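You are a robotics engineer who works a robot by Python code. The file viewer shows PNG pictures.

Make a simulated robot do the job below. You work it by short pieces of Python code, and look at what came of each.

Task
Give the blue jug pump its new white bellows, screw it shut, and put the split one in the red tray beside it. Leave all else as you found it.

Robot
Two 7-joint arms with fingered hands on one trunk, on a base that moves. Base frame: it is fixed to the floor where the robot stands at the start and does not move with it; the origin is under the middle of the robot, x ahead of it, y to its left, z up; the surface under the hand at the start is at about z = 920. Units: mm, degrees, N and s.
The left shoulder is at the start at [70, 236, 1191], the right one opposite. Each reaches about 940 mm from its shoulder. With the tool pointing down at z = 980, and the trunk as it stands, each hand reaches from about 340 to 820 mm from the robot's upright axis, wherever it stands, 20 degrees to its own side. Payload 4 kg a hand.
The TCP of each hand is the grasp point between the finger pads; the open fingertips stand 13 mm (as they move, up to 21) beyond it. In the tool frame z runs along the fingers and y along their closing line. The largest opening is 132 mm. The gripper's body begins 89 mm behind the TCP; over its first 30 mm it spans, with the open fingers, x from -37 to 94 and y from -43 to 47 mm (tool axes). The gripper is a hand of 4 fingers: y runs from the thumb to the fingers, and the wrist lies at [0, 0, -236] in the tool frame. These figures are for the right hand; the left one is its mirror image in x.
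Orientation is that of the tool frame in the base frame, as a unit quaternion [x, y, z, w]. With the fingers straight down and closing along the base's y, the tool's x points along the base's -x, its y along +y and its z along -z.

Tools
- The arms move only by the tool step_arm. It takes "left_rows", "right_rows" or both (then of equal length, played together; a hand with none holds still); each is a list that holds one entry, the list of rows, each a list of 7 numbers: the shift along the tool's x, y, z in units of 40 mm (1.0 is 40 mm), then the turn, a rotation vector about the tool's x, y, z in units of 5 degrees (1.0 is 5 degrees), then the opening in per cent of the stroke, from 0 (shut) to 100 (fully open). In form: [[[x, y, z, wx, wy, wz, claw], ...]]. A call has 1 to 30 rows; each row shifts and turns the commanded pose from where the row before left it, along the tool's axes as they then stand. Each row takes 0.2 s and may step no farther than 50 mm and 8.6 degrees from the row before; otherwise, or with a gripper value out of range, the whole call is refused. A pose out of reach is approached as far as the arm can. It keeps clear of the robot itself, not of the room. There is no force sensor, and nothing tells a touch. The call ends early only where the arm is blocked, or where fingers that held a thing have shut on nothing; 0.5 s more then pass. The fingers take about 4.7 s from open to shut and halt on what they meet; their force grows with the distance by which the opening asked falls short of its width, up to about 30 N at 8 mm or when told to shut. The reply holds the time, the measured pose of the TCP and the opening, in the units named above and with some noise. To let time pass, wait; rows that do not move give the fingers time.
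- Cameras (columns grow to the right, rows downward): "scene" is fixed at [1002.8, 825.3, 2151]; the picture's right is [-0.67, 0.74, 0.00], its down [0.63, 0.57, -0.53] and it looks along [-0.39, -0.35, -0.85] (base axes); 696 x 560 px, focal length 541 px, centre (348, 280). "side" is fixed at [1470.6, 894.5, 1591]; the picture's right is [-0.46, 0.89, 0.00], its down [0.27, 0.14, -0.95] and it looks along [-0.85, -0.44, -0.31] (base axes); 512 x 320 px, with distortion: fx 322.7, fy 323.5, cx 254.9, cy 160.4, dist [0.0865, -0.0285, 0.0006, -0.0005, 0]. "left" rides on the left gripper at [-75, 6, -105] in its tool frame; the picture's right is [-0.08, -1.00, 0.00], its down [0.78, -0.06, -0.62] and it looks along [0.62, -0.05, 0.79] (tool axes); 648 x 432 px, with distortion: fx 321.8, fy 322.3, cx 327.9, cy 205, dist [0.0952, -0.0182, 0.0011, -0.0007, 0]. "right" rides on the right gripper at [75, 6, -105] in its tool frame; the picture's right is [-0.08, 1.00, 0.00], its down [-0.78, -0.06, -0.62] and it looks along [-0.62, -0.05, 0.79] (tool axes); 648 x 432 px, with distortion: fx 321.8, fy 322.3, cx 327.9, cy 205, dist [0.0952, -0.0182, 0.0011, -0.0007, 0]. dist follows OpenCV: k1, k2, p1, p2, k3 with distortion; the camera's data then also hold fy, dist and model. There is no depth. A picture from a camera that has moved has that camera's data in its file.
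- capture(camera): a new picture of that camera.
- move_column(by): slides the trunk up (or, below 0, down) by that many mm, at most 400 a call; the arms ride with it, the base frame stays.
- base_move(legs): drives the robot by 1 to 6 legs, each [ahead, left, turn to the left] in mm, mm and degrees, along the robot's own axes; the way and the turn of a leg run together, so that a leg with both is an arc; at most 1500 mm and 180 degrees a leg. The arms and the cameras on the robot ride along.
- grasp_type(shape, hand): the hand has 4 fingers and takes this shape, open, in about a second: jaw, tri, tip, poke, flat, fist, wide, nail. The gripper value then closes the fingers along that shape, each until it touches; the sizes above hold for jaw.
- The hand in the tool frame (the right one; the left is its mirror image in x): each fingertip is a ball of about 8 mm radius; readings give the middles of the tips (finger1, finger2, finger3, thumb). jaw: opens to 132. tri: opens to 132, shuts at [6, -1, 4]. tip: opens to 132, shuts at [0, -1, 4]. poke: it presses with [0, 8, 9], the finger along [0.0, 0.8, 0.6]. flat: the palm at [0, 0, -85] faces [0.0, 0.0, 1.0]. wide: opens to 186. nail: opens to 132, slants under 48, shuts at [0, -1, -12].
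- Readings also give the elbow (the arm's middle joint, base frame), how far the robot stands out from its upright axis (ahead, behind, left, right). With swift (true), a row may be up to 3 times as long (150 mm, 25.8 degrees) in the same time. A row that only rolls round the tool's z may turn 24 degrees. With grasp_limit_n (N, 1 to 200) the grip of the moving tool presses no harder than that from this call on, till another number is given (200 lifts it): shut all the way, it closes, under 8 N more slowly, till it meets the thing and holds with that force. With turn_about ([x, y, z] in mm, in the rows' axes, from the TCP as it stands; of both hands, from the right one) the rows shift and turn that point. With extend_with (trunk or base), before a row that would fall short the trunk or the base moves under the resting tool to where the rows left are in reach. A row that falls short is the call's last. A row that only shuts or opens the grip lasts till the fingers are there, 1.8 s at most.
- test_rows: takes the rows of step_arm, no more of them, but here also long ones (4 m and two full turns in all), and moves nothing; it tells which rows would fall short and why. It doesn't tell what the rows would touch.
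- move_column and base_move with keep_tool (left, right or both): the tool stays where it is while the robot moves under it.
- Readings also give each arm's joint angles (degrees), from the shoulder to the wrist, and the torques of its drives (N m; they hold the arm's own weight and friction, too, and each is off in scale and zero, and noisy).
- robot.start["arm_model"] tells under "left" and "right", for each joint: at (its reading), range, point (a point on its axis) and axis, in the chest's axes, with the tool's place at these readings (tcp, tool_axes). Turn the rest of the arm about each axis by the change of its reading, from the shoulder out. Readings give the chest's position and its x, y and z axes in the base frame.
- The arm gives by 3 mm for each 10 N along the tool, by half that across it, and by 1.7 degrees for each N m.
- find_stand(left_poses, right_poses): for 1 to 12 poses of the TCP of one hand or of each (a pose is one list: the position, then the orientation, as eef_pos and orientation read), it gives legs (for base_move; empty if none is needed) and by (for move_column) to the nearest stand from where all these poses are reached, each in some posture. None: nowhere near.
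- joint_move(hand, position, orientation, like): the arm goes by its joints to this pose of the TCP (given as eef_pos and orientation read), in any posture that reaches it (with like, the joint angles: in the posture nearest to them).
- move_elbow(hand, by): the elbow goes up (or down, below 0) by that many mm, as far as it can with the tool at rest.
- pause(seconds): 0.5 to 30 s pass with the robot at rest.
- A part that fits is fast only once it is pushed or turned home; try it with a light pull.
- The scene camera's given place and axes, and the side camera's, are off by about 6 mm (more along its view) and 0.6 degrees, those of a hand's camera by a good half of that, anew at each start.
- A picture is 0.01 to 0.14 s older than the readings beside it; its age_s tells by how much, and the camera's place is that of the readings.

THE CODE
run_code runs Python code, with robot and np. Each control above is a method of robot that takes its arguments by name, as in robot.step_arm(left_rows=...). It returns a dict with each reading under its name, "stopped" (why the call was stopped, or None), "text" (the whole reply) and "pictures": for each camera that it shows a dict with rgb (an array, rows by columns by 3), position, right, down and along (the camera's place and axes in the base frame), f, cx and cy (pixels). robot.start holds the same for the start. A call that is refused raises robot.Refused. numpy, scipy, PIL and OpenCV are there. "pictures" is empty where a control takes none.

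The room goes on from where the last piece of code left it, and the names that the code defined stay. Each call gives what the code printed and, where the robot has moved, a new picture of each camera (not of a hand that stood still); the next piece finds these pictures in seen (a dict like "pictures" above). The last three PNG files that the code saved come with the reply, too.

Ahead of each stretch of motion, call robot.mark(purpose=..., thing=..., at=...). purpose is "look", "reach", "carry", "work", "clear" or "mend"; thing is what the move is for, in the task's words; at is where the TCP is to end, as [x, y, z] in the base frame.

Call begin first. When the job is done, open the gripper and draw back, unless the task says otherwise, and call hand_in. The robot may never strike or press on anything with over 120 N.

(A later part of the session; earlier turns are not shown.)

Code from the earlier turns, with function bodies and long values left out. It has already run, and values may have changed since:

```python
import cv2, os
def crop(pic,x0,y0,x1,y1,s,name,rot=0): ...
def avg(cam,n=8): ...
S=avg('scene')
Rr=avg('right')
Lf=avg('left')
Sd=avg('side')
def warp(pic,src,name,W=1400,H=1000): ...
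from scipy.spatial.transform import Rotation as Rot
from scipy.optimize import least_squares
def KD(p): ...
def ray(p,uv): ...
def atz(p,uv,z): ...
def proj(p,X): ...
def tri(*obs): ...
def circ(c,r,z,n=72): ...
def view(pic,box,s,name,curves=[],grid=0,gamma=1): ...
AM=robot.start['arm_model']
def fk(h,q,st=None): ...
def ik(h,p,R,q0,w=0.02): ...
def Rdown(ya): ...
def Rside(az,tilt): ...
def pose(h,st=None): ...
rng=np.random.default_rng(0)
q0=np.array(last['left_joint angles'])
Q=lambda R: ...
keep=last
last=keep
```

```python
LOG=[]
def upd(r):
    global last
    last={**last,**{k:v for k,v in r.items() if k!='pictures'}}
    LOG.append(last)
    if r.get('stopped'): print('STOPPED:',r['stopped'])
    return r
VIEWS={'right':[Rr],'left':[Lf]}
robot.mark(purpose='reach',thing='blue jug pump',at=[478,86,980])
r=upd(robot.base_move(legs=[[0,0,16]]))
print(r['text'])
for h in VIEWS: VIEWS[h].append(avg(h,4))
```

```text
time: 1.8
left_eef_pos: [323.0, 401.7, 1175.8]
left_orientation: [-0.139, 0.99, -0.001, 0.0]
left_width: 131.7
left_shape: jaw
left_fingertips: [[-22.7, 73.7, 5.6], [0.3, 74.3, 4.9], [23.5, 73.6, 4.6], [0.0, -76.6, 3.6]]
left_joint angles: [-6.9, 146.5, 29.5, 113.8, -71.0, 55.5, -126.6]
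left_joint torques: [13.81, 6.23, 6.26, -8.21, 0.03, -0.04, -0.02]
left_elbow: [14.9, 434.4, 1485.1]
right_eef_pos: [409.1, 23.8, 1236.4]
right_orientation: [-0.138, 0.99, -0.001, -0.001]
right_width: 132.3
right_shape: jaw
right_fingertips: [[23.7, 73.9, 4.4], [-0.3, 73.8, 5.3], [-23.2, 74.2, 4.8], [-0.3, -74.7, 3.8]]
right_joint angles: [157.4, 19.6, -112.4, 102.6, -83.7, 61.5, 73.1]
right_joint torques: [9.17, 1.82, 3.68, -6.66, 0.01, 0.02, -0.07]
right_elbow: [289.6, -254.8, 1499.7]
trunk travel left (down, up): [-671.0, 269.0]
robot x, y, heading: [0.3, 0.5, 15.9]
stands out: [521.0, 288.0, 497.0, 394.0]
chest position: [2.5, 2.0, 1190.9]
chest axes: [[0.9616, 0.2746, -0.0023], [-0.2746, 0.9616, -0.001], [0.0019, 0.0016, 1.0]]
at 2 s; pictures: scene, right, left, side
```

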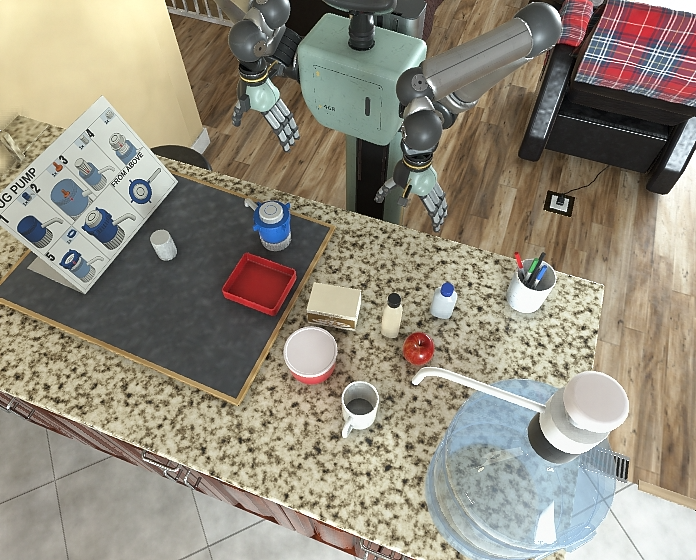

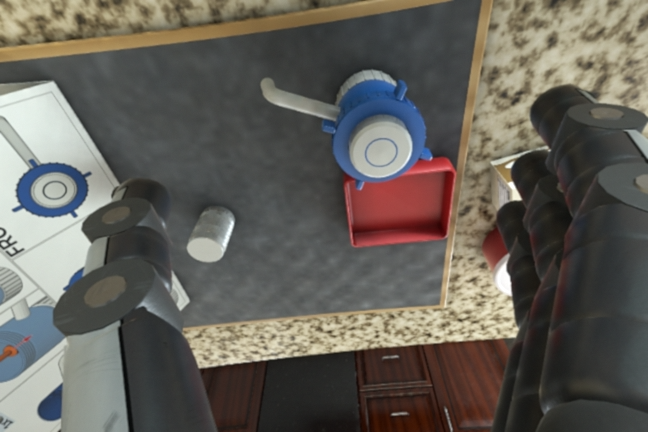

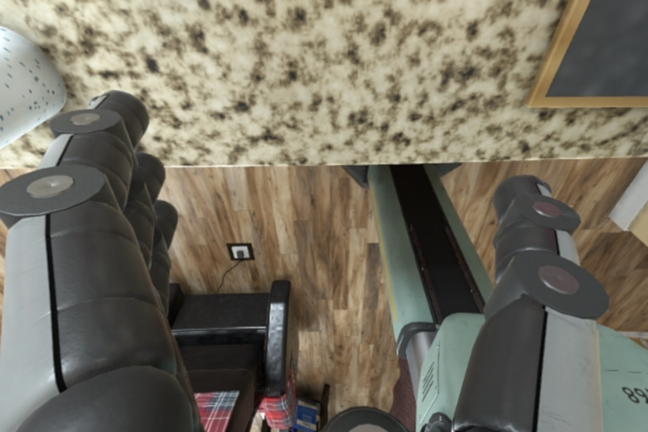

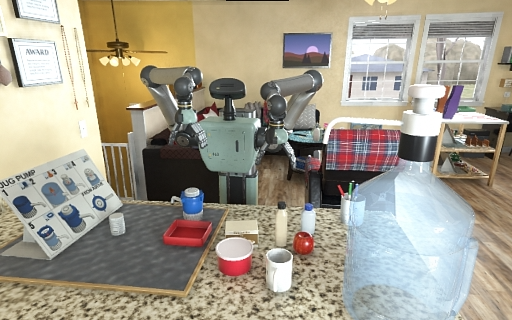

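```python
R1=VIEWS['right'][1]
view(R1,(310,60,445,200),8,'a.png',grid=10)
print(R1['position'])
q0=np.array(last['left_joint angles'])
for pre,tilt,seed in [((420,170,1100),6,[-5,85,-15,135,0,0,150.]),((420,170,1100),6,[-15,100,-15,135,10,0,150.])]:
    qL,e=ik('left',np.array(pre,float),Rside(-52,tilt),np.array(seed))
    print(pre,tilt,qL.round(),round(e,2))
    for s in np.linspace(0,1,9)[0:]:
        p,R,pts=fk('left',q0+(qL-q0)*s)
        print('   ',round(s,2),p.round(),'fing',(p+R@[0,80,10]).round(),'th',(p+R@[0,-80,10]).round(),'cam',(p+R@[-90,0,-105]).round(),'el',pts[3].round(),'wr',pts[5].round())
    q,e=ik('left',np.array([478,86,980.]),Rside(-52,5),qL);print('grip',q.round(),e,fk('left',q)[2][3:6].round().tolist())
```

```text
[ 337.    10.9 1342.2]
(420, 170, 1100) 6 [ 23.  66. -25. 140. -25.   4. 166.] 0.01
    0.0 [ 321.  399. 1178.] fing [ 299.  476. 1168.] th [ 343.  322. 1168.] cam [ 407.  424. 1283.] el [  14.  435. 1484.] wr [ 320.  400. 1414.]
    0.12 [ 322.  429. 1149.] fing [ 261.  476. 1127.] th [ 386.  380. 1151.] cam [ 365.  511. 1252.] el [ -19.  480. 1449.] wr [ 295.  452. 1383.]
    0.25 [ 329.  439. 1115.] fing [ 254.  436. 1087.] th [ 409.  438. 1124.] cam [ 309.  549. 1197.] el [ -46.  518. 1404.] wr [ 275.  488. 1340.]
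    0.38 [ 342.  430. 1082.] fing [ 282.  379. 1066.] th [ 410.  474. 1081.] cam [ 262.  530. 1134.] el [ -64.  549. 1351.] wr [ 262.  505. 1291.]
    0.5 [ 361.  401. 1056.] fing [ 335.  327. 1070.] th [ 396.  468. 1026.] cam [ 242.  463. 1088.] el [ -72.  571. 1293.] wr [ 256.  505. 1241.]
    0.62 [ 383.  357. 1042.] fing [ 395.  293. 1091.] th [381. 409. 981.] cam [ 251.  377. 1080.] el [ -70.  585. 1231.] wr [ 258.  486. 1196.]
    0.75 [ 403.  300. 1045.] fing [ 446.  276. 1108.] th [371. 310. 972.] cam [ 282.  302. 1112.] el [ -56.  589. 1170.] wr [ 264.  453. 1159.]
    0.88 [ 416.  236. 1064.] fing [ 480.  257. 1110.] th [ 365.  200. 1013.] cam [ 322.  259. 1162.] el [ -32.  584. 1113.] wr [ 271.  408. 1135.]
    1.0 [ 420.  170. 1100.] fing [ 489.  211. 1099.] th [ 363.  113. 1099.] cam [ 361.  245. 1200.] el [   0.  570. 1061.] wr [ 275.  355. 1125.]
grip [ 23.  43. -43. 125. -23.  -4. 140.] 0.005936954440131341 [[61.0, 494.0, 953.0], [288.0, 336.0, 1004.0], [333.0, 271.0, 1001.0]]
(420, 170, 1100) 6 [ 25.  67. -27. 140. -23.   5. 166.] 0.02
    0.0 [ 321.  399. 1178.] fing [ 299.  476. 1168.] th [ 343.  322. 1168.] cam [ 407.  424. 1283.] el [  14.  435. 1484.] wr [ 320.  400. 1414.]
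    0.12 [ 322.  429. 1149.] fing [ 261.  476. 1127.] th [ 386.  381. 1152.] cam [ 365.  511. 1253.] el [ -20.  479. 1450.] wr [ 295.  452. 1383.]
    0.25 [ 329.  440. 1116.] fing [ 254.  437. 1087.] th [ 409.  439. 1125.] cam [ 308.  550. 1198.] el [ -47.  517. 1405.] wr [ 274.  488. 1340.]
    0.38 [ 343.  431. 1083.] fing [ 282.  380. 1066.] th [ 410.  476. 1082.] cam [ 262.  531. 1134.] el [ -66.  547. 1353.] wr [ 261.  506. 1291.]
    0.5 [ 361.  403. 1057.] fing [ 335.  328. 1071.] th [ 396.  469. 1027.] cam [ 242.  465. 1088.] el [ -74.  570. 1296.] wr [ 256.  505. 1241.]
    0.62 [ 383.  358. 1043.] fing [ 395.  295. 1091.] th [381. 411. 982.] cam [ 251.  378. 1081.] el [ -71.  584. 1235.] wr [ 257.  487. 1196.]
    0.75 [ 403.  301. 1045.] fing [ 447.  277. 1109.] th [371. 311. 972.] cam [ 282.  303. 1113.] el [ -57.  589. 1175.] wr [ 264.  454. 1160.]
    0.88 [ 417.  236. 1065.] fing [ 480.  257. 1110.] th [ 366.  200. 1014.] cam [ 322.  260. 1163.] el [ -33.  585. 1119.] wr [ 271.  408. 1135.]
    1.0 [ 420.  170. 1100.] fing [ 489.  211. 1099.] th [ 363.  113. 1099.] cam [ 361.  245. 1200.] el [   0.  572. 1068.] wr [ 275.  355. 1125.]
grip [ 24.  44. -45. 125. -21.  -3. 141.] 0.005883117863852108 [[62.0, 499.0, 958.0], [288.0, 335.0, 1004.0], [333.0, 271.0, 1001.0]]
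at 2 s; pictures: a.png
```

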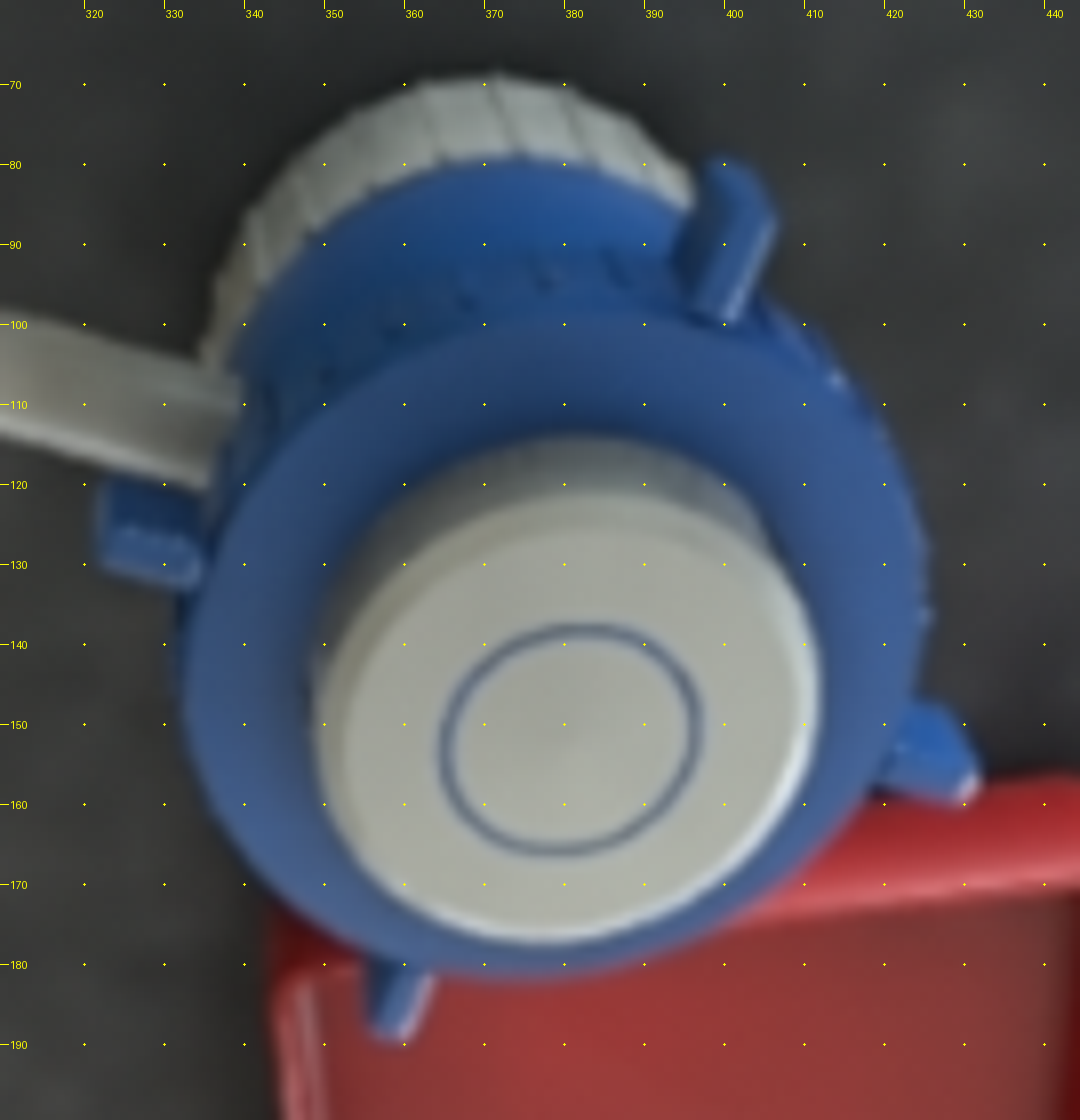

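```python
print('button',tri((R1,(380.8,152)),(Rr,(534,133))))
print('lug near',tri((R1,(404.5,86.5)),(Rr,(551.5,57))))
print('lug spout',tri((R1,(322.5,127)),(Rr,(459.5,125))))
print('lug far',tri((R1,(358.5,189)),(Rr,(500,176))))
print('bellows',tri((R1,(204.7,249.5)),(Rr,(339.3,265.7))))
rg=np.array(AM['left']['range'])
for pre,az,tilt in [((425,165,1085),-52,6),((430,170,1075),-58,3)]:
    sols=[]
    for k in range(80):
        q,e=ik('left',np.array(pre,float),Rside(az,tilt),np.r_[rng.uniform(rg[:6,0],rg[:6,1]),150],0.002)
        if e<1: sols.append(q)
    sols.sort(key=lambda q:fk('left',q)[2][3][2])
    pz=-1
    for q in sols:
        pts=fk('left',q)[2]
        if abs(pts[3][2]-pz)>15:
            pz=pts[3][2]
            path=[fk('left',q0+(q-q0)*s) for s in np.linspace(0,1,21)]
            print(pre,az,q.round(),pts[3].round(),'min tcp',round(min(p[0][2] for p in path)),'min thumb',round(min((p[0]+p[1]@[0,-80,10])[2] for p in path)),'max y',round(max(p[0][1] for p in path)))
```

```text
button (array([ 472.8,   89.3, 1069.5]), [0.4, 0.4])
lug near (array([ 418.5,   97.8, 1042.7]), [0.5, 0.5])
lug spout (array([ 468.3,   31.7, 1049.6]), [0.1, 0.1])
lug far (array([ 533.8,   85.6, 1045.4]), [0.9, 0.9])
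bellows (array([ 700.6,  -94.5, 1013.9]), [1.1, 1.1])
(425, 165, 1085) -52 [ 16.  15.  13. 137. -84.  -3. 156.] [ 90. 372. 878.] min tcp 1017 min thumb 944 max y 443
(425, 165, 1085) -52 [ 14.  25.   7. 137. -72.  -1. 157.] [ 62. 417. 893.] min tcp 1017 min thumb 944 max y 440
(425, 165, 1085) -52 [ 13.  33.   2. 138. -62.   0. 158.] [ 41. 456. 915.] min tcp 1019 min thumb 946 max y 438
(425, 165, 1085) -52 [ 13.  40.  -2. 138. -54.   1. 159.] [ 28. 483. 937.] min tcp 1020 min thumb 948 max y 437
(425, 165, 1085) -52 [ 13.  44.  -5. 138. -49.   2. 159.] [ 21. 501. 954.] min tcp 1021 min thumb 949 max y 437
(425, 165, 1085) -52 [ 14.  48.  -8. 138. -45.   2. 160.] [ 15. 515. 969.] min tcp 1023 min thumb 950 max y 436
(425, 165, 1085) -52 [ 17.  56. -16. 138. -35.   3. 161.] [   8.  543. 1008.] min tcp 1026 min thumb 954 max y 438
(425, 165, 1085) -52 [ 20.  61. -23. 139. -28.   3. 162.] [   5.  558. 1034.] min tcp 1028 min thumb 956 max y 440
(425, 165, 1085) -52 [ 25.  65. -30. 139. -23.   4. 163.] [   5.  569. 1058.] min tcp 1031 min thumb 959 max y 443
(425, 165, 1085) -52 [ 29.  68. -36. 139. -19.   4. 163.] [   5.  575. 1076.] min tcp 1033 min thumb 961 max y 447
(425, 165, 1085) -52 [ 37.  71. -46. 139. -14.   4. 164.] [   7.  582. 1098.] min tcp 1036 min thumb 963 max y 454
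(425, 165, 1085) -52 [ 47.  74. -59. 139.  -9.   4. 165.] [  11.  587. 1120.] min tcp 1040 min thumb 967 max y 464
(425, 165, 1085) -52 [ 58.  75. -71. 139.  -5.   4. 165.] [  14.  590. 1137.] min tcp 1044 min thumb 969 max y 473
(425, 165, 1085) -52 [ 69.  76. -83. 139.  -2.   4. 166.] [  17.  592. 1152.] min tcp 1047 min thumb 972 max y 482
(425, 165, 1085) -52 [ 82.  76. -99. 139.   2.   4. 166.] [  22.  594. 1171.] min tcp 1051 min thumb 975 max y 492
(425, 165, 1085) -52 [ 103.   74. -122.  139.    9.    4.  167.] [  33.  593. 1202.] min tcp 1057 min thumb 982 max y 505
(425, 165, 1085) -52 [ 111.   72. -132.  139.   13.    4.  168.] [  39.  592. 1218.] min tcp 1060 min thumb 986 max y 508
(425, 165, 1085) -52 [ 122.   67. -147.  139.   20.    4.  169.] [  53.  586. 1250.] min tcp 1064 min thumb 992 max y 509
(425, 165, 1085) -52 [-44. 135.   6. 138.  48.   2. 172.] [ 123.  533. 1348.] min tcp 1012 min thumb 949 max y 399
(430, 170, 1075) -58 [ 15.  15.  13. 129. -84.   5. 148.] [ 90. 372. 878.] min tcp 1020 min thumb 945 max y 445
(430, 170, 1075) -58 [ 13.  29.   4. 130. -67.   9. 150.] [ 51. 436. 903.] min tcp 1020 min thumb 945 max y 439
(430, 170, 1075) -58 [ 13.  34.   0. 131. -60.  10. 151.] [ 39. 461. 918.] min tcp 1021 min thumb 947 max y 438
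(430, 170, 1075) -58 [ 13.  39.  -4. 131. -54.  11. 152.] [ 30. 481. 935.] min tcp 1022 min thumb 948 max y 437
(430, 170, 1075) -58 [ 16.  52. -15. 132. -38.  13. 155.] [ 13. 529. 988.] min tcp 1026 min thumb 952 max y 437
(430, 170, 1075) -58 [ 21.  61. -27. 132. -26.  14. 157.] [  10.  557. 1034.] min tcp 1030 min thumb 956 max y 440
(430, 170, 1075) -58 [ 32.  68. -42. 132. -16.  15. 159.] [  12.  575. 1075.] min tcp 1035 min thumb 960 max y 448
(430, 170, 1075) -58 [ 39.  70. -50. 132. -12.  15. 160.] [  14.  581. 1093.] min tcp 1037 min thumb 962 max y 455
(430, 170, 1075) -58 [ 47.  72. -61. 132.  -7.  15. 161.] [  18.  586. 1112.] min tcp 1040 min thumb 965 max y 463
(430, 170, 1075) -58 [ 57.  73. -72. 132.  -3.  15. 162.] [  22.  589. 1128.] min tcp 1043 min thumb 967 max y 471
(430, 170, 1075) -58 [ 69.  74. -87. 132.   1.  15. 163.] [  27.  591. 1147.] min tcp 1047 min thumb 970 max y 481
(430, 170, 1075) -58 [  83.   74. -103.  132.    6.   15.  164.] [  34.  593. 1168.] min tcp 1052 min thumb 973 max y 492
(430, 170, 1075) -58 [ 106.   70. -131.  132.   16.   15.  166.] [  52.  591. 1210.] min tcp 1059 min thumb 982 max y 504
(430, 170, 1075) -58 [-66. 113.  39. 132.  22.  15. 167.] [  63.  587. 1232.] min tcp 1017 min thumb 950 max y 399
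(430, 170, 1075) -58 [-57. 120.  25. 132.  32.  14. 169.] [  86.  576. 1268.] min tcp 1016 min thumb 949 max y 399
(430, 170, 1075) -58 [-53. 125.  18. 132.  39.  13. 170.] [ 104.  564. 1292.] min tcp 1015 min thumb 948 max y 399
(430, 170, 1075) -58 [-51. 132.  11. 131.  48.  12. 172.] [ 127.  546. 1317.] min tcp 1012 min thumb 946 max y 399
at 2 s; pictures: none, as the robot has not moved
```

```python
robot.mark(purpose='reach',thing='blue jug pump (body, to steady it)',at=[476,87,980])
qL,e=ik('left',np.array([425,162,1092.]),Rside(-52,6),np.array([42,73,-52,139,-12,4,164.]))
print(qL,e)
r=upd(robot.joint_move(hand='left',position=[425,162,1092],orientation=Q(Rside(-52,6)),like=qL.tolist()))
print(r['text'])
VIEWS['left'].append(avg('left',4))
```

```text
[ 42.7   72.25 -51.58 139.21 -12.2    3.35 165.5 ] 0.00042810311538568944
time: 8.9
left_eef_pos: [425.0, 162.7, 1091.9]
left_orientation: [0.327, 0.668, -0.293, 0.601]
left_width: 131.8
left_shape: jaw
left_fingertips: [[-22.7, 73.7, 5.6], [0.3, 74.3, 4.9], [23.5, 73.6, 4.6], [0.0, -76.6, 3.6]]
left_joint angles: [39.6, 71.7, -47.6, 139.7, -13.8, 3.1, 165.4]
left_joint torques: [13.2, 7.4, 9.39, 2.95, 2.54, 0.22, -0.07]
left_elbow: [7.9, 583.0, 1102.5]
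right_eef_pos: [409.5, 23.8, 1236.3]
right_orientation: [-0.138, 0.99, -0.001, -0.001]
right_width: 132.3
right_shape: jaw
right_fingertips: [[23.7, 73.9, 4.4], [-0.3, 73.8, 5.3], [-23.2, 74.2, 4.8], [-0.3, -74.7, 3.8]]
right_joint angles: [157.3, 19.6, -112.4, 102.6, -83.7, 61.5, 73.1]
right_joint torques: [9.25, 1.43, 3.79, -6.65, 0.0, 0.04, -0.04]
right_elbow: [292.8, -257.5, 1497.4]
trunk travel left (down, up): [-671.0, 269.0]
robot x, y, heading: [0.3, 0.5, 15.9]
stands out: [536.0, 288.0, 635.0, 394.0]
chest position: [2.7, 2.0, 1191.0]
chest axes: [[0.9616, 0.2745, -0.0025], [-0.2745, 0.9616, -0.0009], [0.0022, 0.0016, 1.0]]
at 9 s; pictures: scene, left, side
```

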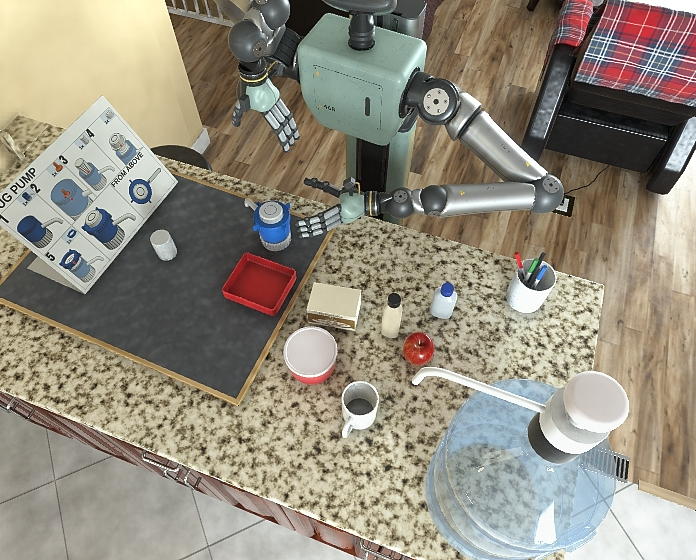

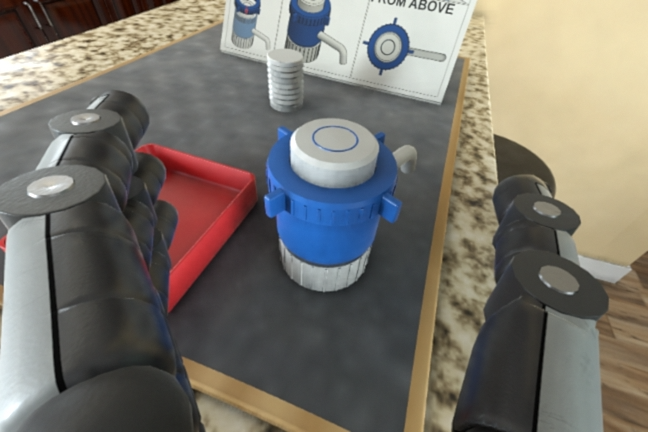

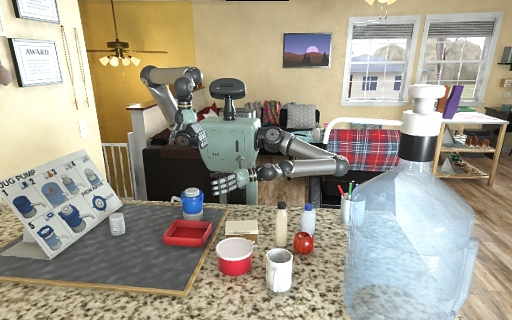

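```python
L2=VIEWS['left'][2]
view(L2,(250,105,425,300),6,'a.png',grid=10)
view(L2,(250,35,320,120),10,'b.png',grid=10)
print(L2['position'])
```

```text
[ 370.   242.3 1176.3]
at 9 s; pictures: a.png, b.png
```

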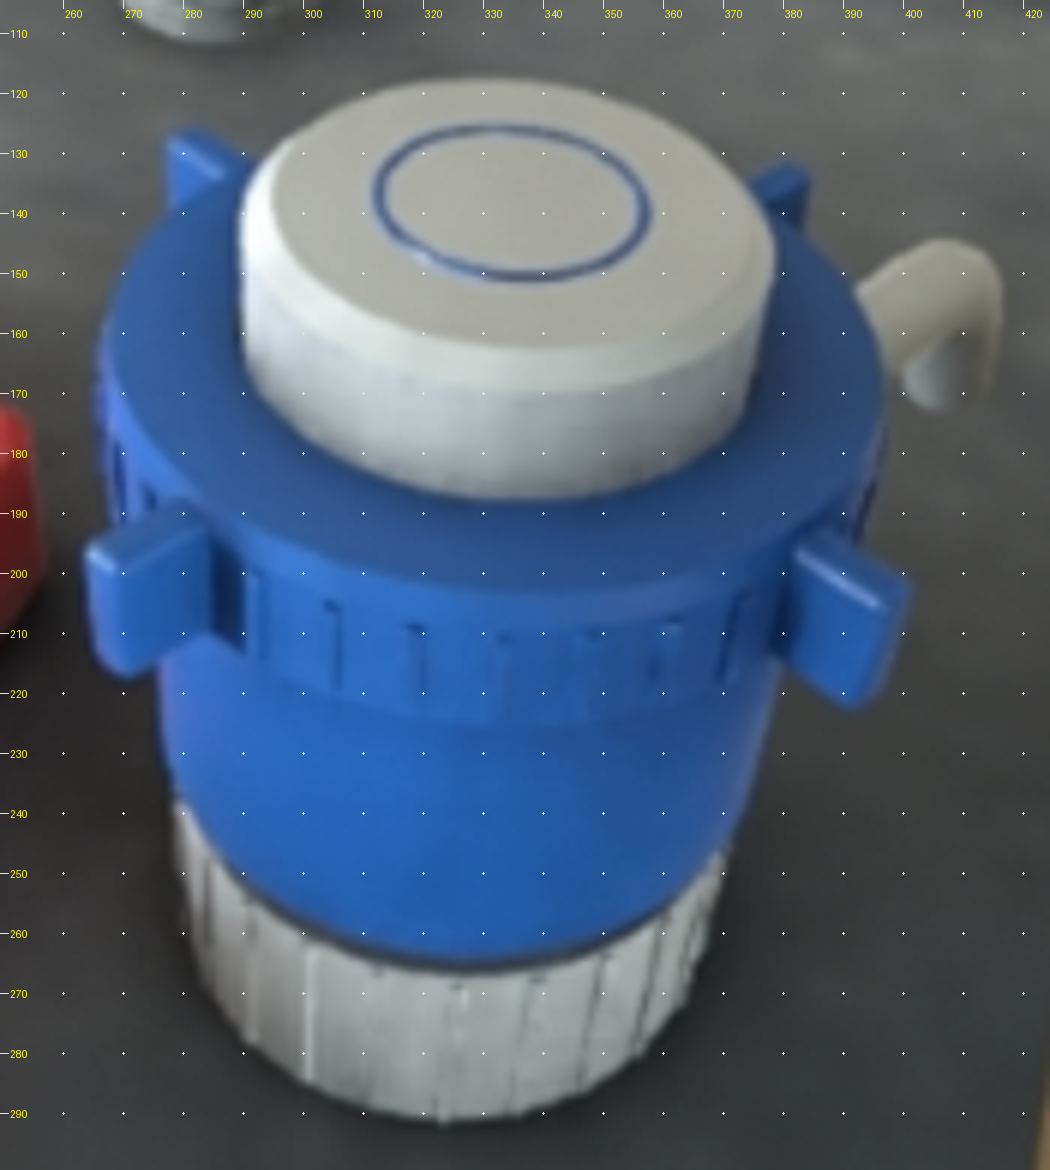

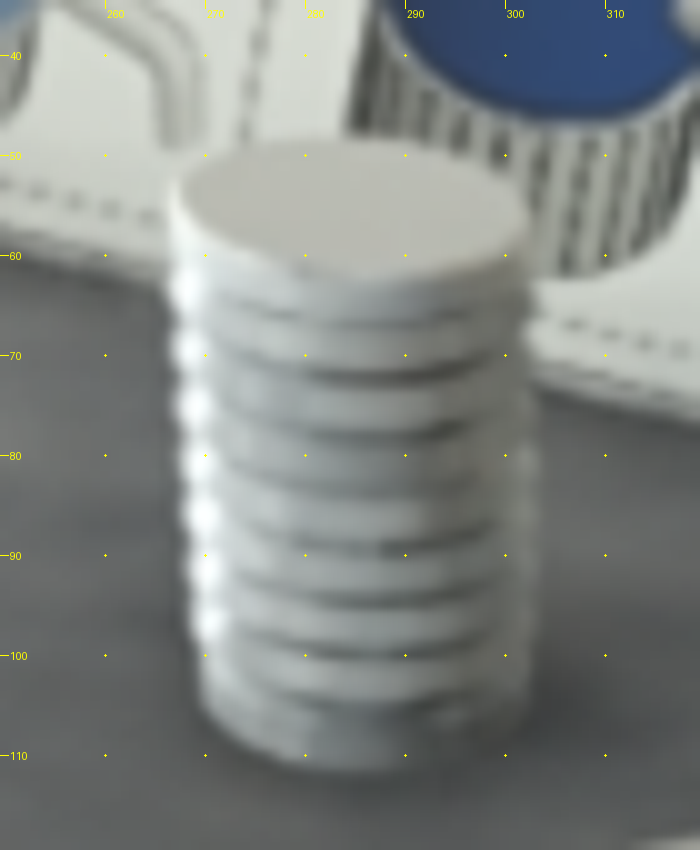

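```python
ALL={'S':('scene',S),'Sd':('side',Sd),'R0':('right',Rr),'R1':('right',R1),'L0':('left',Lf),'L1':('left',VIEWS['left'][1]),'L2':('left',L2)}
CAL={k:np.zeros(6) for k in ('scene','side','right','left')}
def cor(p,c):
    A=np.stack([p['right'],p['down'],p['along']],1)
    U,_,Vt=np.linalg.svd(A);A=U@Vt
    A2=A@Rot.from_rotvec(np.radians(c[3:])).as_matrix()
    q=dict(p);q['position']=p['position']+A@c[:3];q['right'],q['down'],q['along']=A2.T
    return q
def fproj(p,X):
    X=np.atleast_2d(X)-p['position'];z=X@p['along'];x=X@p['right']/z;y=X@p['down']/z
    k1,k2,p1,p2,k3=p.get('dist',np.zeros(5));r=x*x+y*y;g=1+k1*r+k2*r*r
    u=x*g+2*p1*x*y+p2*(r+2*x*x);v=y*g+p1*(r+2*y*y)+2*p2*x*y
    out=np.stack([p['f']*u+p['cx'],p.get('fy',p['f'])*v+p['cy']],1)
    out[(z<1)|(r>2.2)]=-1000
    return out
res=1.5;xs=np.arange(0,1150,res);ys=np.arange(-500,800,res)
def ortho(p,z=920):
    G=np.stack(np.meshgrid(xs,ys,indexing='ij'),-1).reshape(-1,2)
    uv=fproj(p,np.c_[G,np.full(len(G),z)]).reshape(len(xs),len(ys),2).astype(np.float32)
    return cv2.remap(p['rgb'],uv[...,0],uv[...,1],cv2.INTER_LINEAR)
def matches(keys):
    O={k:cv2.GaussianBlur(cv2.cvtColor(ortho(cor(ALL[k][1],CAL[ALL[k][0]])),cv2.COLOR_RGB2GRAY).astype(np.float32),(0,0),1.0) for k in keys}
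    out=[];H=16;M=10
    n1=np.array([0.947,0.32]);n2=np.array([-0.32,0.947]);nc=np.array([0.929,0.37])
    for i in range(H+M,len(xs)-H-M,22):
        for j in range(H+M,len(ys)-H-M,22):
            X=np.array([xs[i],ys[j]]);d=X-[338,177]
            if -22<d@n1<580 and d@n2<25: continue
            if not 330<X@nc<1030: continue
            val=[k for k in keys if O[k][i-H:i+H+1,j-H:j+H+1].min()>3 and O[k][i-H:i+H+1,j-H:j+H+1].std()>14]
            if len(val)<2: continue
            best={}
            for ref in val:
                obs={ref:X}
                for k in val:
                    if k==ref: continue
                    c=cv2.matchTemplate(O[k][i-H-M:i+H+M+1,j-H-M:j+H+M+1],O[ref][i-H:i+H+1,j-H:j+H+1],cv2.TM_CCOEFF_NORMED)
                    a,b=np.unravel_index(c.argmax(),c.shape)
                    if c[a,b]>0.88 and 0<a<2*M and 0<b<2*M:
                        da=.5*(c[a-1,b]-c[a+1,b])/(c[a-1,b]-2*c[a,b]+c[a+1,b]);db=.5*(c[a,b-1]-c[a,b+1])/(c[a,b-1]-2*c[a,b]+c[a,b+1])
                        obs[k]=X+res*np.array([a+da-M,b+db-M])
                if len(obs)>len(best): best=obs
            if len(best)>1:
                out.append({k:fproj(cor(ALL[k][1],CAL[ALL[k][0]]),np.r_[v,920.])[0] for k,v in best.items()})
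    return out
PL=matches(['R0','R1','L0','L1','L2','S'])
from collections import Counter
print(len(PL),Counter(k for o in PL for k in o))
PT={'button':{'S':(270,209.5),'R0':(534,133),'R1':(380.7,152.2),'L2':(334.7,138),'Sd':(191.5,189.5)},
'bellows':{'S':(159.3,237),'R0':(339.3,266),'R1':(204.7,249.5),'L2':(284.7,55),'Sd':(116,215.3)},
'lugA':{'S':(288.5,203),'R0':(551.5,57),'R1':(404.5,86.5),'L0':(615,96.5),'L2':(398.5,203)},
'lugB':{'S':(257.5,201.7),'R0':(459.5,125),'R1':(322.5,127),'L2':(382,132.5)},
'lugC':{'S':(253,225.5),'R0':(500,176),'R1':(358.5,189),'L2':(280,126.5)},
'lugD':{'R1':(431,157.5),'L2':(267,197.5)},
'matc':{'S':(335.5,226),'L0':(425,133.5),'L1':(527.5,106.5),'Sd':(228.5,208)},
'card1':{'S':(177.7,181.5),'R0':(200,148.5),'R1':(53.5,81),'Sd':(123,205),'L2':(440.5,104)},
'card2':{'S':(85,294),'R0':(320,315.5),'Sd':(50,259.5),'L2':(220,51),'R1':(190.5,301.5)}}
def fray(p,uv):
    k1,k2,p1,p2,k3=p.get('dist',np.zeros(5));u=(uv[0]-p['cx'])/p['f'];v=(uv[1]-p['cy'])/p.get('fy',p['f']);x,y=u,v
    for _ in range(20):
        r=x*x+y*y;g=1+k1*r+k2*r*r
        x,y=(u-2*p1*x*y-p2*(r+2*x*x))/g,(v-p1*(r+2*y*y)-2*p2*x*y)/g
    d=np.array([x,y,1.]);return d/np.linalg.norm(d)
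def ba():
    names=list(CAL)
    pl=[{k:fray(ALL[k][1],uv) for k,uv in o.items()} for o in PL]
    pt={n:{k:fray(ALL[k][1],uv) for k,uv in o.items()} for n,o in PT.items()}
    out={}
    def f(x):
        C={n:x[6*i:6*i+6] for i,n in enumerate(names)};zc=x[-1]
        cam={}
        for k,(n,p) in ALL.items():
            q=cor(p,C[n]);cam[k]=(q['position'],np.stack([q['right'],q['down'],q['along']],1),q['f'])
        r=[]
        for n in names:
            s=(5,5,8,.5,.5,.5) if n in('scene','side') else (2.5,2.5,3.5,.3,.3,.3)
            r+=list(C[n]/s)
        r.append((zc-920)/3)
        for o in pl:
            Ps=[];w=[]
            for k,d in o.items():
                c,A,f_=cam[k];d=A@d;t=(zc-c[2])/d[2];Ps.append(c[:2]+t*d[:2]);w.append(1/np.hypot(0.5*t/f_/abs(d[2]),0.5))
            Ps=np.array(Ps);w=np.array(w);m=(Ps*w[:,None]**2).sum(0)/(w**2).sum();r+=list(((Ps-m)*w[:,None]).ravel())
        for n,o in pt.items():
            A_=np.zeros((3,3));b=np.zeros(3);L=[]
            for k,d in o.items():
                c,A,f_=cam[k];d=A@d;w=f_/np.linalg.norm(X0[n]-c)/0.8;M=(np.eye(3)-np.outer(d,d));A_+=M*w*w;b+=M@c*w*w;L.append((M*w,c))
            X=np.linalg.solve(A_,b);out[n]=(X,[round(float(np.linalg.norm(M@(X-c))),1) for M,c in L])
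            for M,c in L:r+=list(M@(X-c))
        return np.array(r)
    X0={n:tri(*[(ALL[k][1],uv) for k,uv in o.items()])[0] for n,o in PT.items()}
    s=least_squares(f,np.r_[np.concatenate([CAL[n] for n in names]),920.],loss='soft_l1',x_scale=1,diff_step=None)
    f(s.x);sd=np.sqrt(np.diag(np.linalg.inv(s.jac.T@s.jac)))
    for i,n in enumerate(names): CAL[n]=s.x[6*i:6*i+6];print(n,CAL[n],sd[6*i:6*i+6])
    print('zc',s.x[-1],sd[-1],'rms',np.sqrt(np.mean(s.fun**2)))
    for n in out: print(n,*out[n])
ba()
```

```text
126 Counter({'S': 115, 'R1': 64, 'L0': 56, 'L1': 49, 'R0': 34, 'L2': 2})
scene [-3.98 -4.64 25.77 -0.22  0.22  0.08] [3.95 4.12 6.52 0.16 0.13 0.13]
side [ 0.55  1.08  3.65 -0.05  0.13 -0.06] [4.67 4.72 7.56 0.21 0.2  0.32]
right [-6.64 -9.22 10.52 -0.14  0.41  0.54] [1.48 1.95 1.06 0.09 0.13 0.12]
left [ 2.55  0.11  5.52 -0.23 -0.1  -0.32] [1.95 1.12 2.07 0.15 0.12 0.15]
zc 918.3583484207479 0.6732324549358281 rms 0.460362582313139
button [ 474.35   86.02 1055.46] [1.0, 1.0, 0.7, 0.3, 0.3]
bellows [701.2  -98.93 999.13] [0.7, 0.4, 0.6, 1.1, 0.4]
lugA [ 418.15   91.29 1036.39] [0.6, 1.7, 1.3, 2.6, 1.1]
lugB [ 468.98   28.19 1036.29] [0.6, 0.4, 0.3, 0.2]
lugC [ 531.45   80.07 1036.78] [1.1, 0.4, 1.3, 0.7]
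lugD [ 479.8   143.14 1037.  ] [0.7, 0.4]
matc [335.33 177.57 931.17] [0.1, 0.6, 0.6, 0.2]
card1 [ 523.71 -273.36  932.09] [0.6, 0.2, 0.9, 0.6, 1.3]
card2 [ 924.46 -150.66  931.42] [0.2, 1.4, 0.6, 3.3, 2.0]
at 9 s; pictures: none, as the robot has not moved
```

```python
def ba(fs=0.0,half=0.5,vn=(0.4,0.05),verbose=True):
    names=list(CAL);keys=[k for k in ALL if ALL[k][0] in('left','right')]
    sh=lambda uv:np.array(uv,float)+half
    ks=list(ALL)
    pi=np.array([i for i,o in enumerate(PL) for k in o]);pk=np.array([ks.index(k) for o in PL for k in o]);pd=np.array([fray(ALL[k][1],sh(uv)) for o in PL for k,uv in o.items()])
    pt={n:{k:fray(ALL[k][1],sh(uv)) for k,uv in o.items()} for n,o in PT.items()}
    out={};X0={n:tri(*[(ALL[k][1],uv) for k,uv in o.items()])[0] for n,o in PT.items()}
    def f(x):
        C={n:x[6*i:6*i+6] for i,n in enumerate(names)};zc=920+x[24];F=dict(zip(names,1+fs*x[25:29]));V={k:x[29+6*i:35+6*i] for i,k in enumerate(keys)}
        cam={}
        for k,(n,p) in ALL.items():
            q=cor(p,C[n]+(V[k]*np.repeat(vn,3) if k in V else 0));cam[k]=(q['position'],np.stack([q['right'],q['down'],q['along']*F[n]],1),q['f'])
        r=[C[n]/((5,5,8,.5,.5,.5) if n in('scene','side') else (2.5,2.5,3.5,.3,.3,.3)) for n in names]+[[x[24]/2],x[25:]]
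        c=np.array([cam[k][0] for k in ks])[pk];A=np.array([cam[k][1] for k in ks])[pk];f_=np.array([cam[k][2] for k in ks])[pk]
        d=np.einsum('nij,nj->ni',A,pd);t=(zc-c[:,2])/d[:,2];Ps=c[:,:2]+t[:,None]*d[:,:2]
        if 'w' not in W_: W_['w']=1/np.hypot(0.6*t/f_/abs(d[:,2]),0.6)
        w=W_['w'];m=np.stack([np.bincount(pi,Ps[:,a]*w*w)/np.bincount(pi,w*w) for a in (0,1)],1)
        r.append(((Ps-m[pi])*w[:,None]).ravel())
        for n,o in pt.items():
            A_=np.zeros((3,3));b=np.zeros(3);L=[]
            for k,d in o.items():
                c,A,f_=cam[k];d=A@d;d/=np.linalg.norm(d);w=f_/np.linalg.norm(X0[n]-ALL[k][1]['position'])/(1.5 if n.startswith('lug') else 0.7);M=(np.eye(3)-np.outer(d,d));A_+=M*w*w;b+=M@c*w*w;L.append((M*w,c))
            X=np.linalg.solve(A_,b);out[n]=(X,[round(float(np.linalg.norm(M@(X-c))),1) for M,c in L])
            r+=[M@(X-c) for M,c in L]
        return np.concatenate(r)
    W_={}
    s=least_squares(f,np.zeros(29+6*len(keys)),loss='soft_l1')
    f(s.x);sd=np.sqrt(np.diag(np.linalg.inv(s.jac.T@s.jac)))
    for i,n in enumerate(names): CAL[n]=s.x[6*i:6*i+6];print(n,CAL[n],sd[6*i:6*i+6])
    print('zc',920+s.x[24],'f%',100*fs*s.x[25:29],'cost',s.cost)
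    for n in out: print(n,*out[n])
    return out
o=ba(0.01,0.5);o=ba(0,0);o=ba(0,0.5)
```

```text
scene [-0.54 -0.14  2.07 -0.21  0.08  0.33] [3.71 3.68 7.48 0.15 0.14 0.13]
side [ 0.82  0.19 -1.79  0.02  0.12  0.15] [4.69 4.57 7.48 0.21 0.22 0.3 ]
right [-3.57 -2.21  7.65  0.07  0.1   0.59] [1.98 1.97 2.76 0.13 0.14 0.12]
left [-2.   -0.76  0.22  0.12 -0.45  0.08] [1.9  1.24 2.47 0.16 0.14 0.15]
zc 919.5254251434486 f% [ 0.5  -0.52 -0.16 -0.2 ] cost 16.562465079679853
button [ 478.88   89.45 1058.68] [0.6, 0.9, 0.6, 0.3, 0.2]
bellows [ 707.21  -97.82 1003.32] [0.4, 0.1, 0.5, 0.4, 0.4]
lugA [ 421.49   95.33 1039.45] [0.4, 0.3, 0.4, 0.2, 0.2]
lugB [ 473.34   31.04 1039.35] [0.3, 0.3, 0.4, 0.1]
lugC [ 536.76   83.31 1040.1 ] [0.5, 0.2, 0.3, 0.1]
lugD [ 484.64  147.37 1039.78] [0.0, 0.0]
matc [337.07 181.8  931.15] [0.2, 0.2, 0.1, 0.5]
card1 [ 527.98 -274.74  934.26] [0.1, 0.4, 0.1, 0.7, 0.4]
card2 [ 931.95 -150.23  936.01] [0.3, 0.7, 0.2, 1.3, 0.9]
scene [-0.2  -0.78  8.77 -0.29  0.13  0.32] [3.54 3.72 6.04 0.14 0.13 0.12]
side [ 1.24  0.39 -4.8  -0.08  0.14  0.14] [4.8  4.59 7.79 0.21 0.21 0.3 ]
right [-3.09 -1.94  7.1   0.01  0.15  0.56] [1.94 1.77 1.29 0.11 0.14 0.12]
left [-1.87 -0.55 -0.6   0.07 -0.43  0.07] [1.78 1.21 1.79 0.15 0.13 0.15]
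zc 919.3980308654393 f% [-0.  0. -0.  0.] cost 16.873188229567468
button [ 478.83   89.7  1058.81] [0.6, 1.0, 0.6, 0.3, 0.3]
bellows [ 707.2   -97.49 1003.33] [0.3, 0.1, 0.4, 0.4, 0.5]
lugA [ 421.45   95.49 1039.61] [0.4, 0.3, 0.4, 0.3, 0.2]
lugB [ 473.34   31.28 1039.47] [0.3, 0.3, 0.4, 0.1]
lugC [ 536.72   83.56 1040.21] [0.4, 0.2, 0.2, 0.1]
lugD [ 484.59  147.6  1039.87] [0.0, 0.0]
matc [337.05 181.96 931.08] [0.2, 0.2, 0.1, 0.8]
card1 [ 528.25 -274.26  934.4 ] [0.1, 0.4, 0.1, 0.8, 0.3]
card2 [ 931.71 -149.86  935.98] [0.3, 0.7, 0.1, 1.3, 0.9]
scene [-1.14 -0.34  8.27 -0.22  0.11  0.32] [3.61 3.68 6.03 0.14 0.13 0.12]
side [ 0.93  0.15 -4.73 -0.01  0.06  0.15] [4.7  4.57 7.74 0.21 0.21 0.3 ]
right [-3.58 -2.06  6.95  0.06  0.11  0.57] [1.98 1.8  1.29 0.11 0.14 0.12]
left [-2.12 -0.68 -0.63  0.13 -0.46  0.07] [1.82 1.23 1.8  0.15 0.13 0.15]
zc 919.4384196736411 f% [-0. -0. -0.  0.] cost 17.268644985924496
button [ 478.99   89.56 1058.74] [0.6, 1.0, 0.6, 0.3, 0.3]
bellows [ 707.42  -97.69 1003.36] [0.4, 0.0, 0.4, 0.3, 0.5]
lugA [ 421.54   95.4  1039.5 ] [0.4, 0.3, 0.4, 0.2, 0.2]
lugB [ 473.44   31.11 1039.41] [0.3, 0.3, 0.4, 0.1]
lugC [ 536.93   83.44 1040.15] [0.5, 0.2, 0.2, 0.1]
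lugD [ 484.81  147.54 1039.75] [0.0, 0.0]
matc [337.06 181.86 930.99] [0.2, 0.3, 0.1, 0.8]
card1 [ 528.25 -274.74  934.26] [0.0, 0.5, 0.2, 0.9, 0.4]
card2 [ 932.04 -149.99  936.04] [0.2, 0.7, 0.1, 1.4, 0.9]
at 9 s; pictures: none, as the robot has not moved
```

```python
def cc(p,cam):
    q=cor(p,CAL[cam]);q['cx']=p['cx']-.5;q['cy']=p['cy']-.5;return q
PC=np.array([479,89.5])
def rz(p,uvnear,uvside,c=PC):
    pass
def fitcirc(p,uvs,c,r0,z0):
    def f(x):
        return [np.linalg.norm(atz(p,uv,x[1])[:2]-c)-x[0] for uv in uvs]
    s=least_squares(f,[r0,z0]);return s.x,np.abs(s.fun).max()
l2=cc(L2,'left')
print('ring top',fitcirc(l2,[(267,163),(396,168),(337,203),(300,196),(370,198),(282,138),(385,147)],PC,46,1042))
print('button base',fitcirc(l2,[(290,163),(335,187.5),(374,172),(310,183),(360,183.5)],PC,30,1042))
print('base',fitcirc(l2,[(324,291.5),(290,278),(357,280),(282,264),(365,268)],PC,42,932))
print('blue bottom',fitcirc(l2,[(327,265),(290,251),(360,256),(279,236),(371,244)],PC,42,965))
view(l2,(250,105,425,300),6,'a.png',curves=[circ(PC,46,1042),circ(PC,46,1022),circ(PC,42,932),circ(PC,30,1055)])
BC=np.array([707.4,-97.7])
view(l2,(250,35,320,120),10,'b.png',curves=[circ(BC,25,1003.3),circ(BC,25,932)])
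```

```text
ring top (array([  45.03, 1040.67]), np.float64(0.7066843827819653))
button base (array([  30.75, 1040.85]), np.float64(0.49839510877324855))
base (array([ 40.88, 932.67]), np.float64(0.9331065250048738))
blue bottom (array([ 41.63, 971.95]), np.float64(0.4591957474683852))
at 9 s; pictures: a.png, b.png
```

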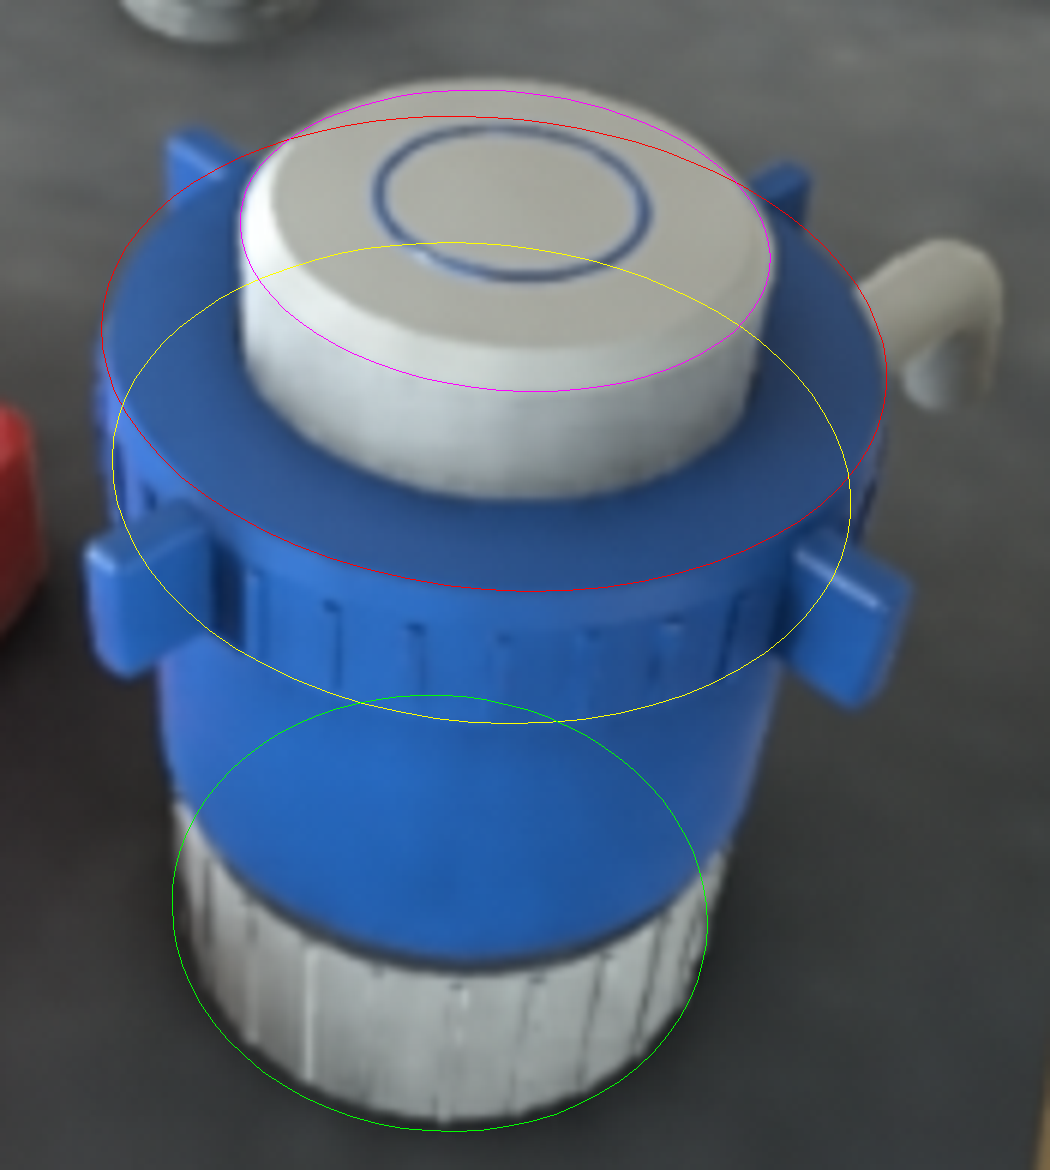

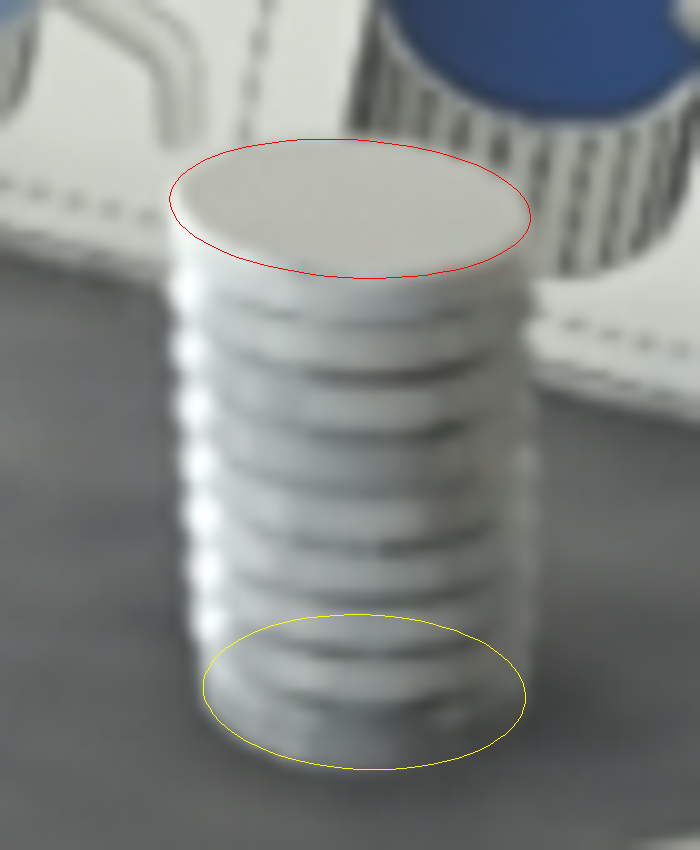

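```python
from scipy.interpolate import PchipInterpolator
CMD={'left':(np.array([425,162,1092.]),Rside(-52,6),100.),'right':(np.array([409.3,23.8,1236.3]),pose('right')[1],100.)}
def torows(h,poses):
    p,R,g=CMD[h];rows=[]
    for p2,R2,g2 in poses:
        rows.append([*(R.T@(np.array(p2)-p)/40),*(np.degrees(Rot.from_matrix(R.T@R2).as_rotvec())/5),float(g2)]);p,R=np.array(p2,float),R2
    return [[float(x) for x in r] for r in rows]
def ease(n):
    t=np.arange(1,n+1)/n; return 0.35*t+0.65*(3*t*t-2*t**3)
def bez(pts,s):
    pts=np.array(pts,float);t=np.linspace(0,1,400)[:,None];P_=[np.tile(p,(400,1)) for p in pts]
    while len(P_)>1:P_=[a*(1-t)+b*t for a,b in zip(P_,P_[1:])]
    c=P_[0];L=np.r_[0,np.cumsum(np.linalg.norm(np.diff(c,axis=0),axis=1))]+np.arange(400)*1e-9
    return np.stack([np.interp(s*L[-1],L,c[:,i]) for i in range(3)],1)
def path(h,ctrl,R2,g2,n,rf=(0,1),gf=(0,1),start=None,rv=None):
    p,R,g=start or CMD[h];s=ease(n);P_=bez([p]+list(ctrl),s)
    rv=Rot.from_matrix(R.T@R2).as_rotvec() if rv is None else np.array(rv);t=np.arange(1,n+1)/n
    fr=np.clip((t-rf[0])/(rf[1]-rf[0]),0,1);fg=np.clip((t-gf[0])/(gf[1]-gf[0]),0,1)
    return [(P_[i],R@Rot.from_rotvec(rv*fr[i]).as_matrix(),g+(g2-g)*fg[i]) for i in range(n)]
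def yaw(R): return np.degrees(np.arctan2(R[1,1],R[0,1]))
def show(hs=('left','right')):
    for h in hs:
        p,R=pose(h);pc,Rc,g=CMD[h]
        print(h,'p',p,'err',p-pc,'rot err',np.degrees(Rot.from_matrix(R@Rc.T).as_rotvec()),'yaw',round(yaw(R),1),'w',last[h+'_width'],'q',last[h+'_joint angles'],'tq',last[h+'_joint torques'])
def go(left=None,right=None,test=False,quiet=False,**kw):
    a={};D={'left':left,'right':right}
    for h,v in D.items():
        if v:a[h+'_rows']=[torows(h,v)]
    if test: print(robot.test_rows(**a)['text']);return
    r=upd(robot.step_arm(**a,**kw))
    for h,v in D.items():
        if v: CMD[h]=(np.array(v[-1][0],float),v[-1][1],v[-1][2])
    if not quiet: show([h for h in D if D[h]])
    return r
pct=lambda mm:mm/1.32
RL=Rside(-52,5);zl=RL[:,2]
GL=np.array([*PC,974])-zl*7
lp=path('left',[GL-zl*85+[0,0,0],GL-zl*85+[0,0,-3],GL],RL,pct(108),12,gf=(.4,1))
rp=path('right',[[*PC,1220],[*PC,1095]],Rdown(39),pct(112),12,rf=(0,.9))
for (p,R,g),(p2,R2,g2) in zip(lp,rp): print(p,round(np.linalg.norm(p[:2]-PC)),round(g*1.32),p2,round(yaw(R2)), 'Lcam',(p+R@[-94,0,-100]).round(),'Rf',(p2+R2@[23,80,0]).round(),'Rcam',(p2+R2@[94,0,-89]).round())
go(lp,rp,test=True)
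```

```text
[ 424.84  161.98 1084.51] 90 132 [ 414.95   29.12 1234.76] 100 Lcam [ 370.  233. 1188.] Rf [ 379.  104. 1235.] Rcam [ 322.   13. 1324.]
[ 424.59  161.94 1072.98] 91 132 [ 423.48   37.17 1231.54] 93 Lcam [ 369.  233. 1177.] Rf [ 396.  116. 1231.] Rcam [ 330.   32. 1321.]
[ 424.34  161.81 1058.23] 91 132 [ 433.99   47.07 1225.71] 87 Lcam [ 369.  233. 1162.] Rf [ 415.  128. 1226.] Rcam [ 340.   52. 1315.]
[ 424.22  161.44 1041.07] 90 132 [ 445.25   57.69 1216.32] 81 Lcam [ 369.  233. 1144.] Rf [ 435.  140. 1216.] Rcam [ 353.   72. 1305.]
[ 424.63  160.35 1022.32] 89 131 [ 455.87   67.7  1202.94] 75 Lcam [ 369.  232. 1126.] Rf [ 454.  151. 1203.] Rcam [ 365.   92. 1292.]
[ 426.68  157.16 1003.14] 86 128 [ 464.61   75.94 1186.15] 69 Lcam [ 371.  229. 1106.] Rf [ 472.  159. 1186.] Rcam [ 377.  110. 1275.]
[433.13 148.45 987.18] 75 125 [ 470.95   81.91 1167.41] 63 Lcam [ 377.  220. 1090.] Rf [ 487.  164. 1167.] Rcam [ 388.  125. 1256.]
[443.57 134.91 979.74] 58 121 [ 475.04   85.77 1148.4 ] 56 Lcam [ 388.  206. 1083.] Rf [ 500.  165. 1148.] Rcam [ 397.  138. 1237.]
[453.97 121.55 976.97] 41 118 [ 477.38   87.97 1130.57] 50 Lcam [ 398.  193. 1080.] Rf [ 511.  164. 1131.] Rcam [ 405.  148. 1220.]
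[463.02 109.96 975.71] 26 115 [ 478.52   89.04 1115.07] 44 Lcam [ 407.  182. 1078.] Rf [ 520.  161. 1115.] Rcam [ 413.  157. 1204.]
[470.1  100.89 975.01] 14 111 [ 478.93   89.43 1102.91] 39 Lcam [ 414.  173. 1078.] Rf [ 527.  158. 1103.] Rcam [ 420.  162. 1192.]
[474.71  95.   974.61] 7 108 [ 479.    89.5 1095. ] 39 Lcam [ 418.  167. 1077.] Rf [ 527.  158. 1095.] Rcam [ 420.  163. 1184.]
every row is in reach
left fingertips at the last pose, as now bent (base frame): [[537.0, 135.0, 997.0], [536.0, 137.0, 974.0], [535.0, 138.0, 951.0], [417.0, 45.0, 974.0]]
right fingertips at the last pose, as now bent (base frame): [[522.0, 153.0, 1090.0], [537.0, 135.0, 1090.0], [551.0, 117.0, 1090.0], [421.0, 41.0, 1091.0]]
at 9 s; pictures: scene, side
```

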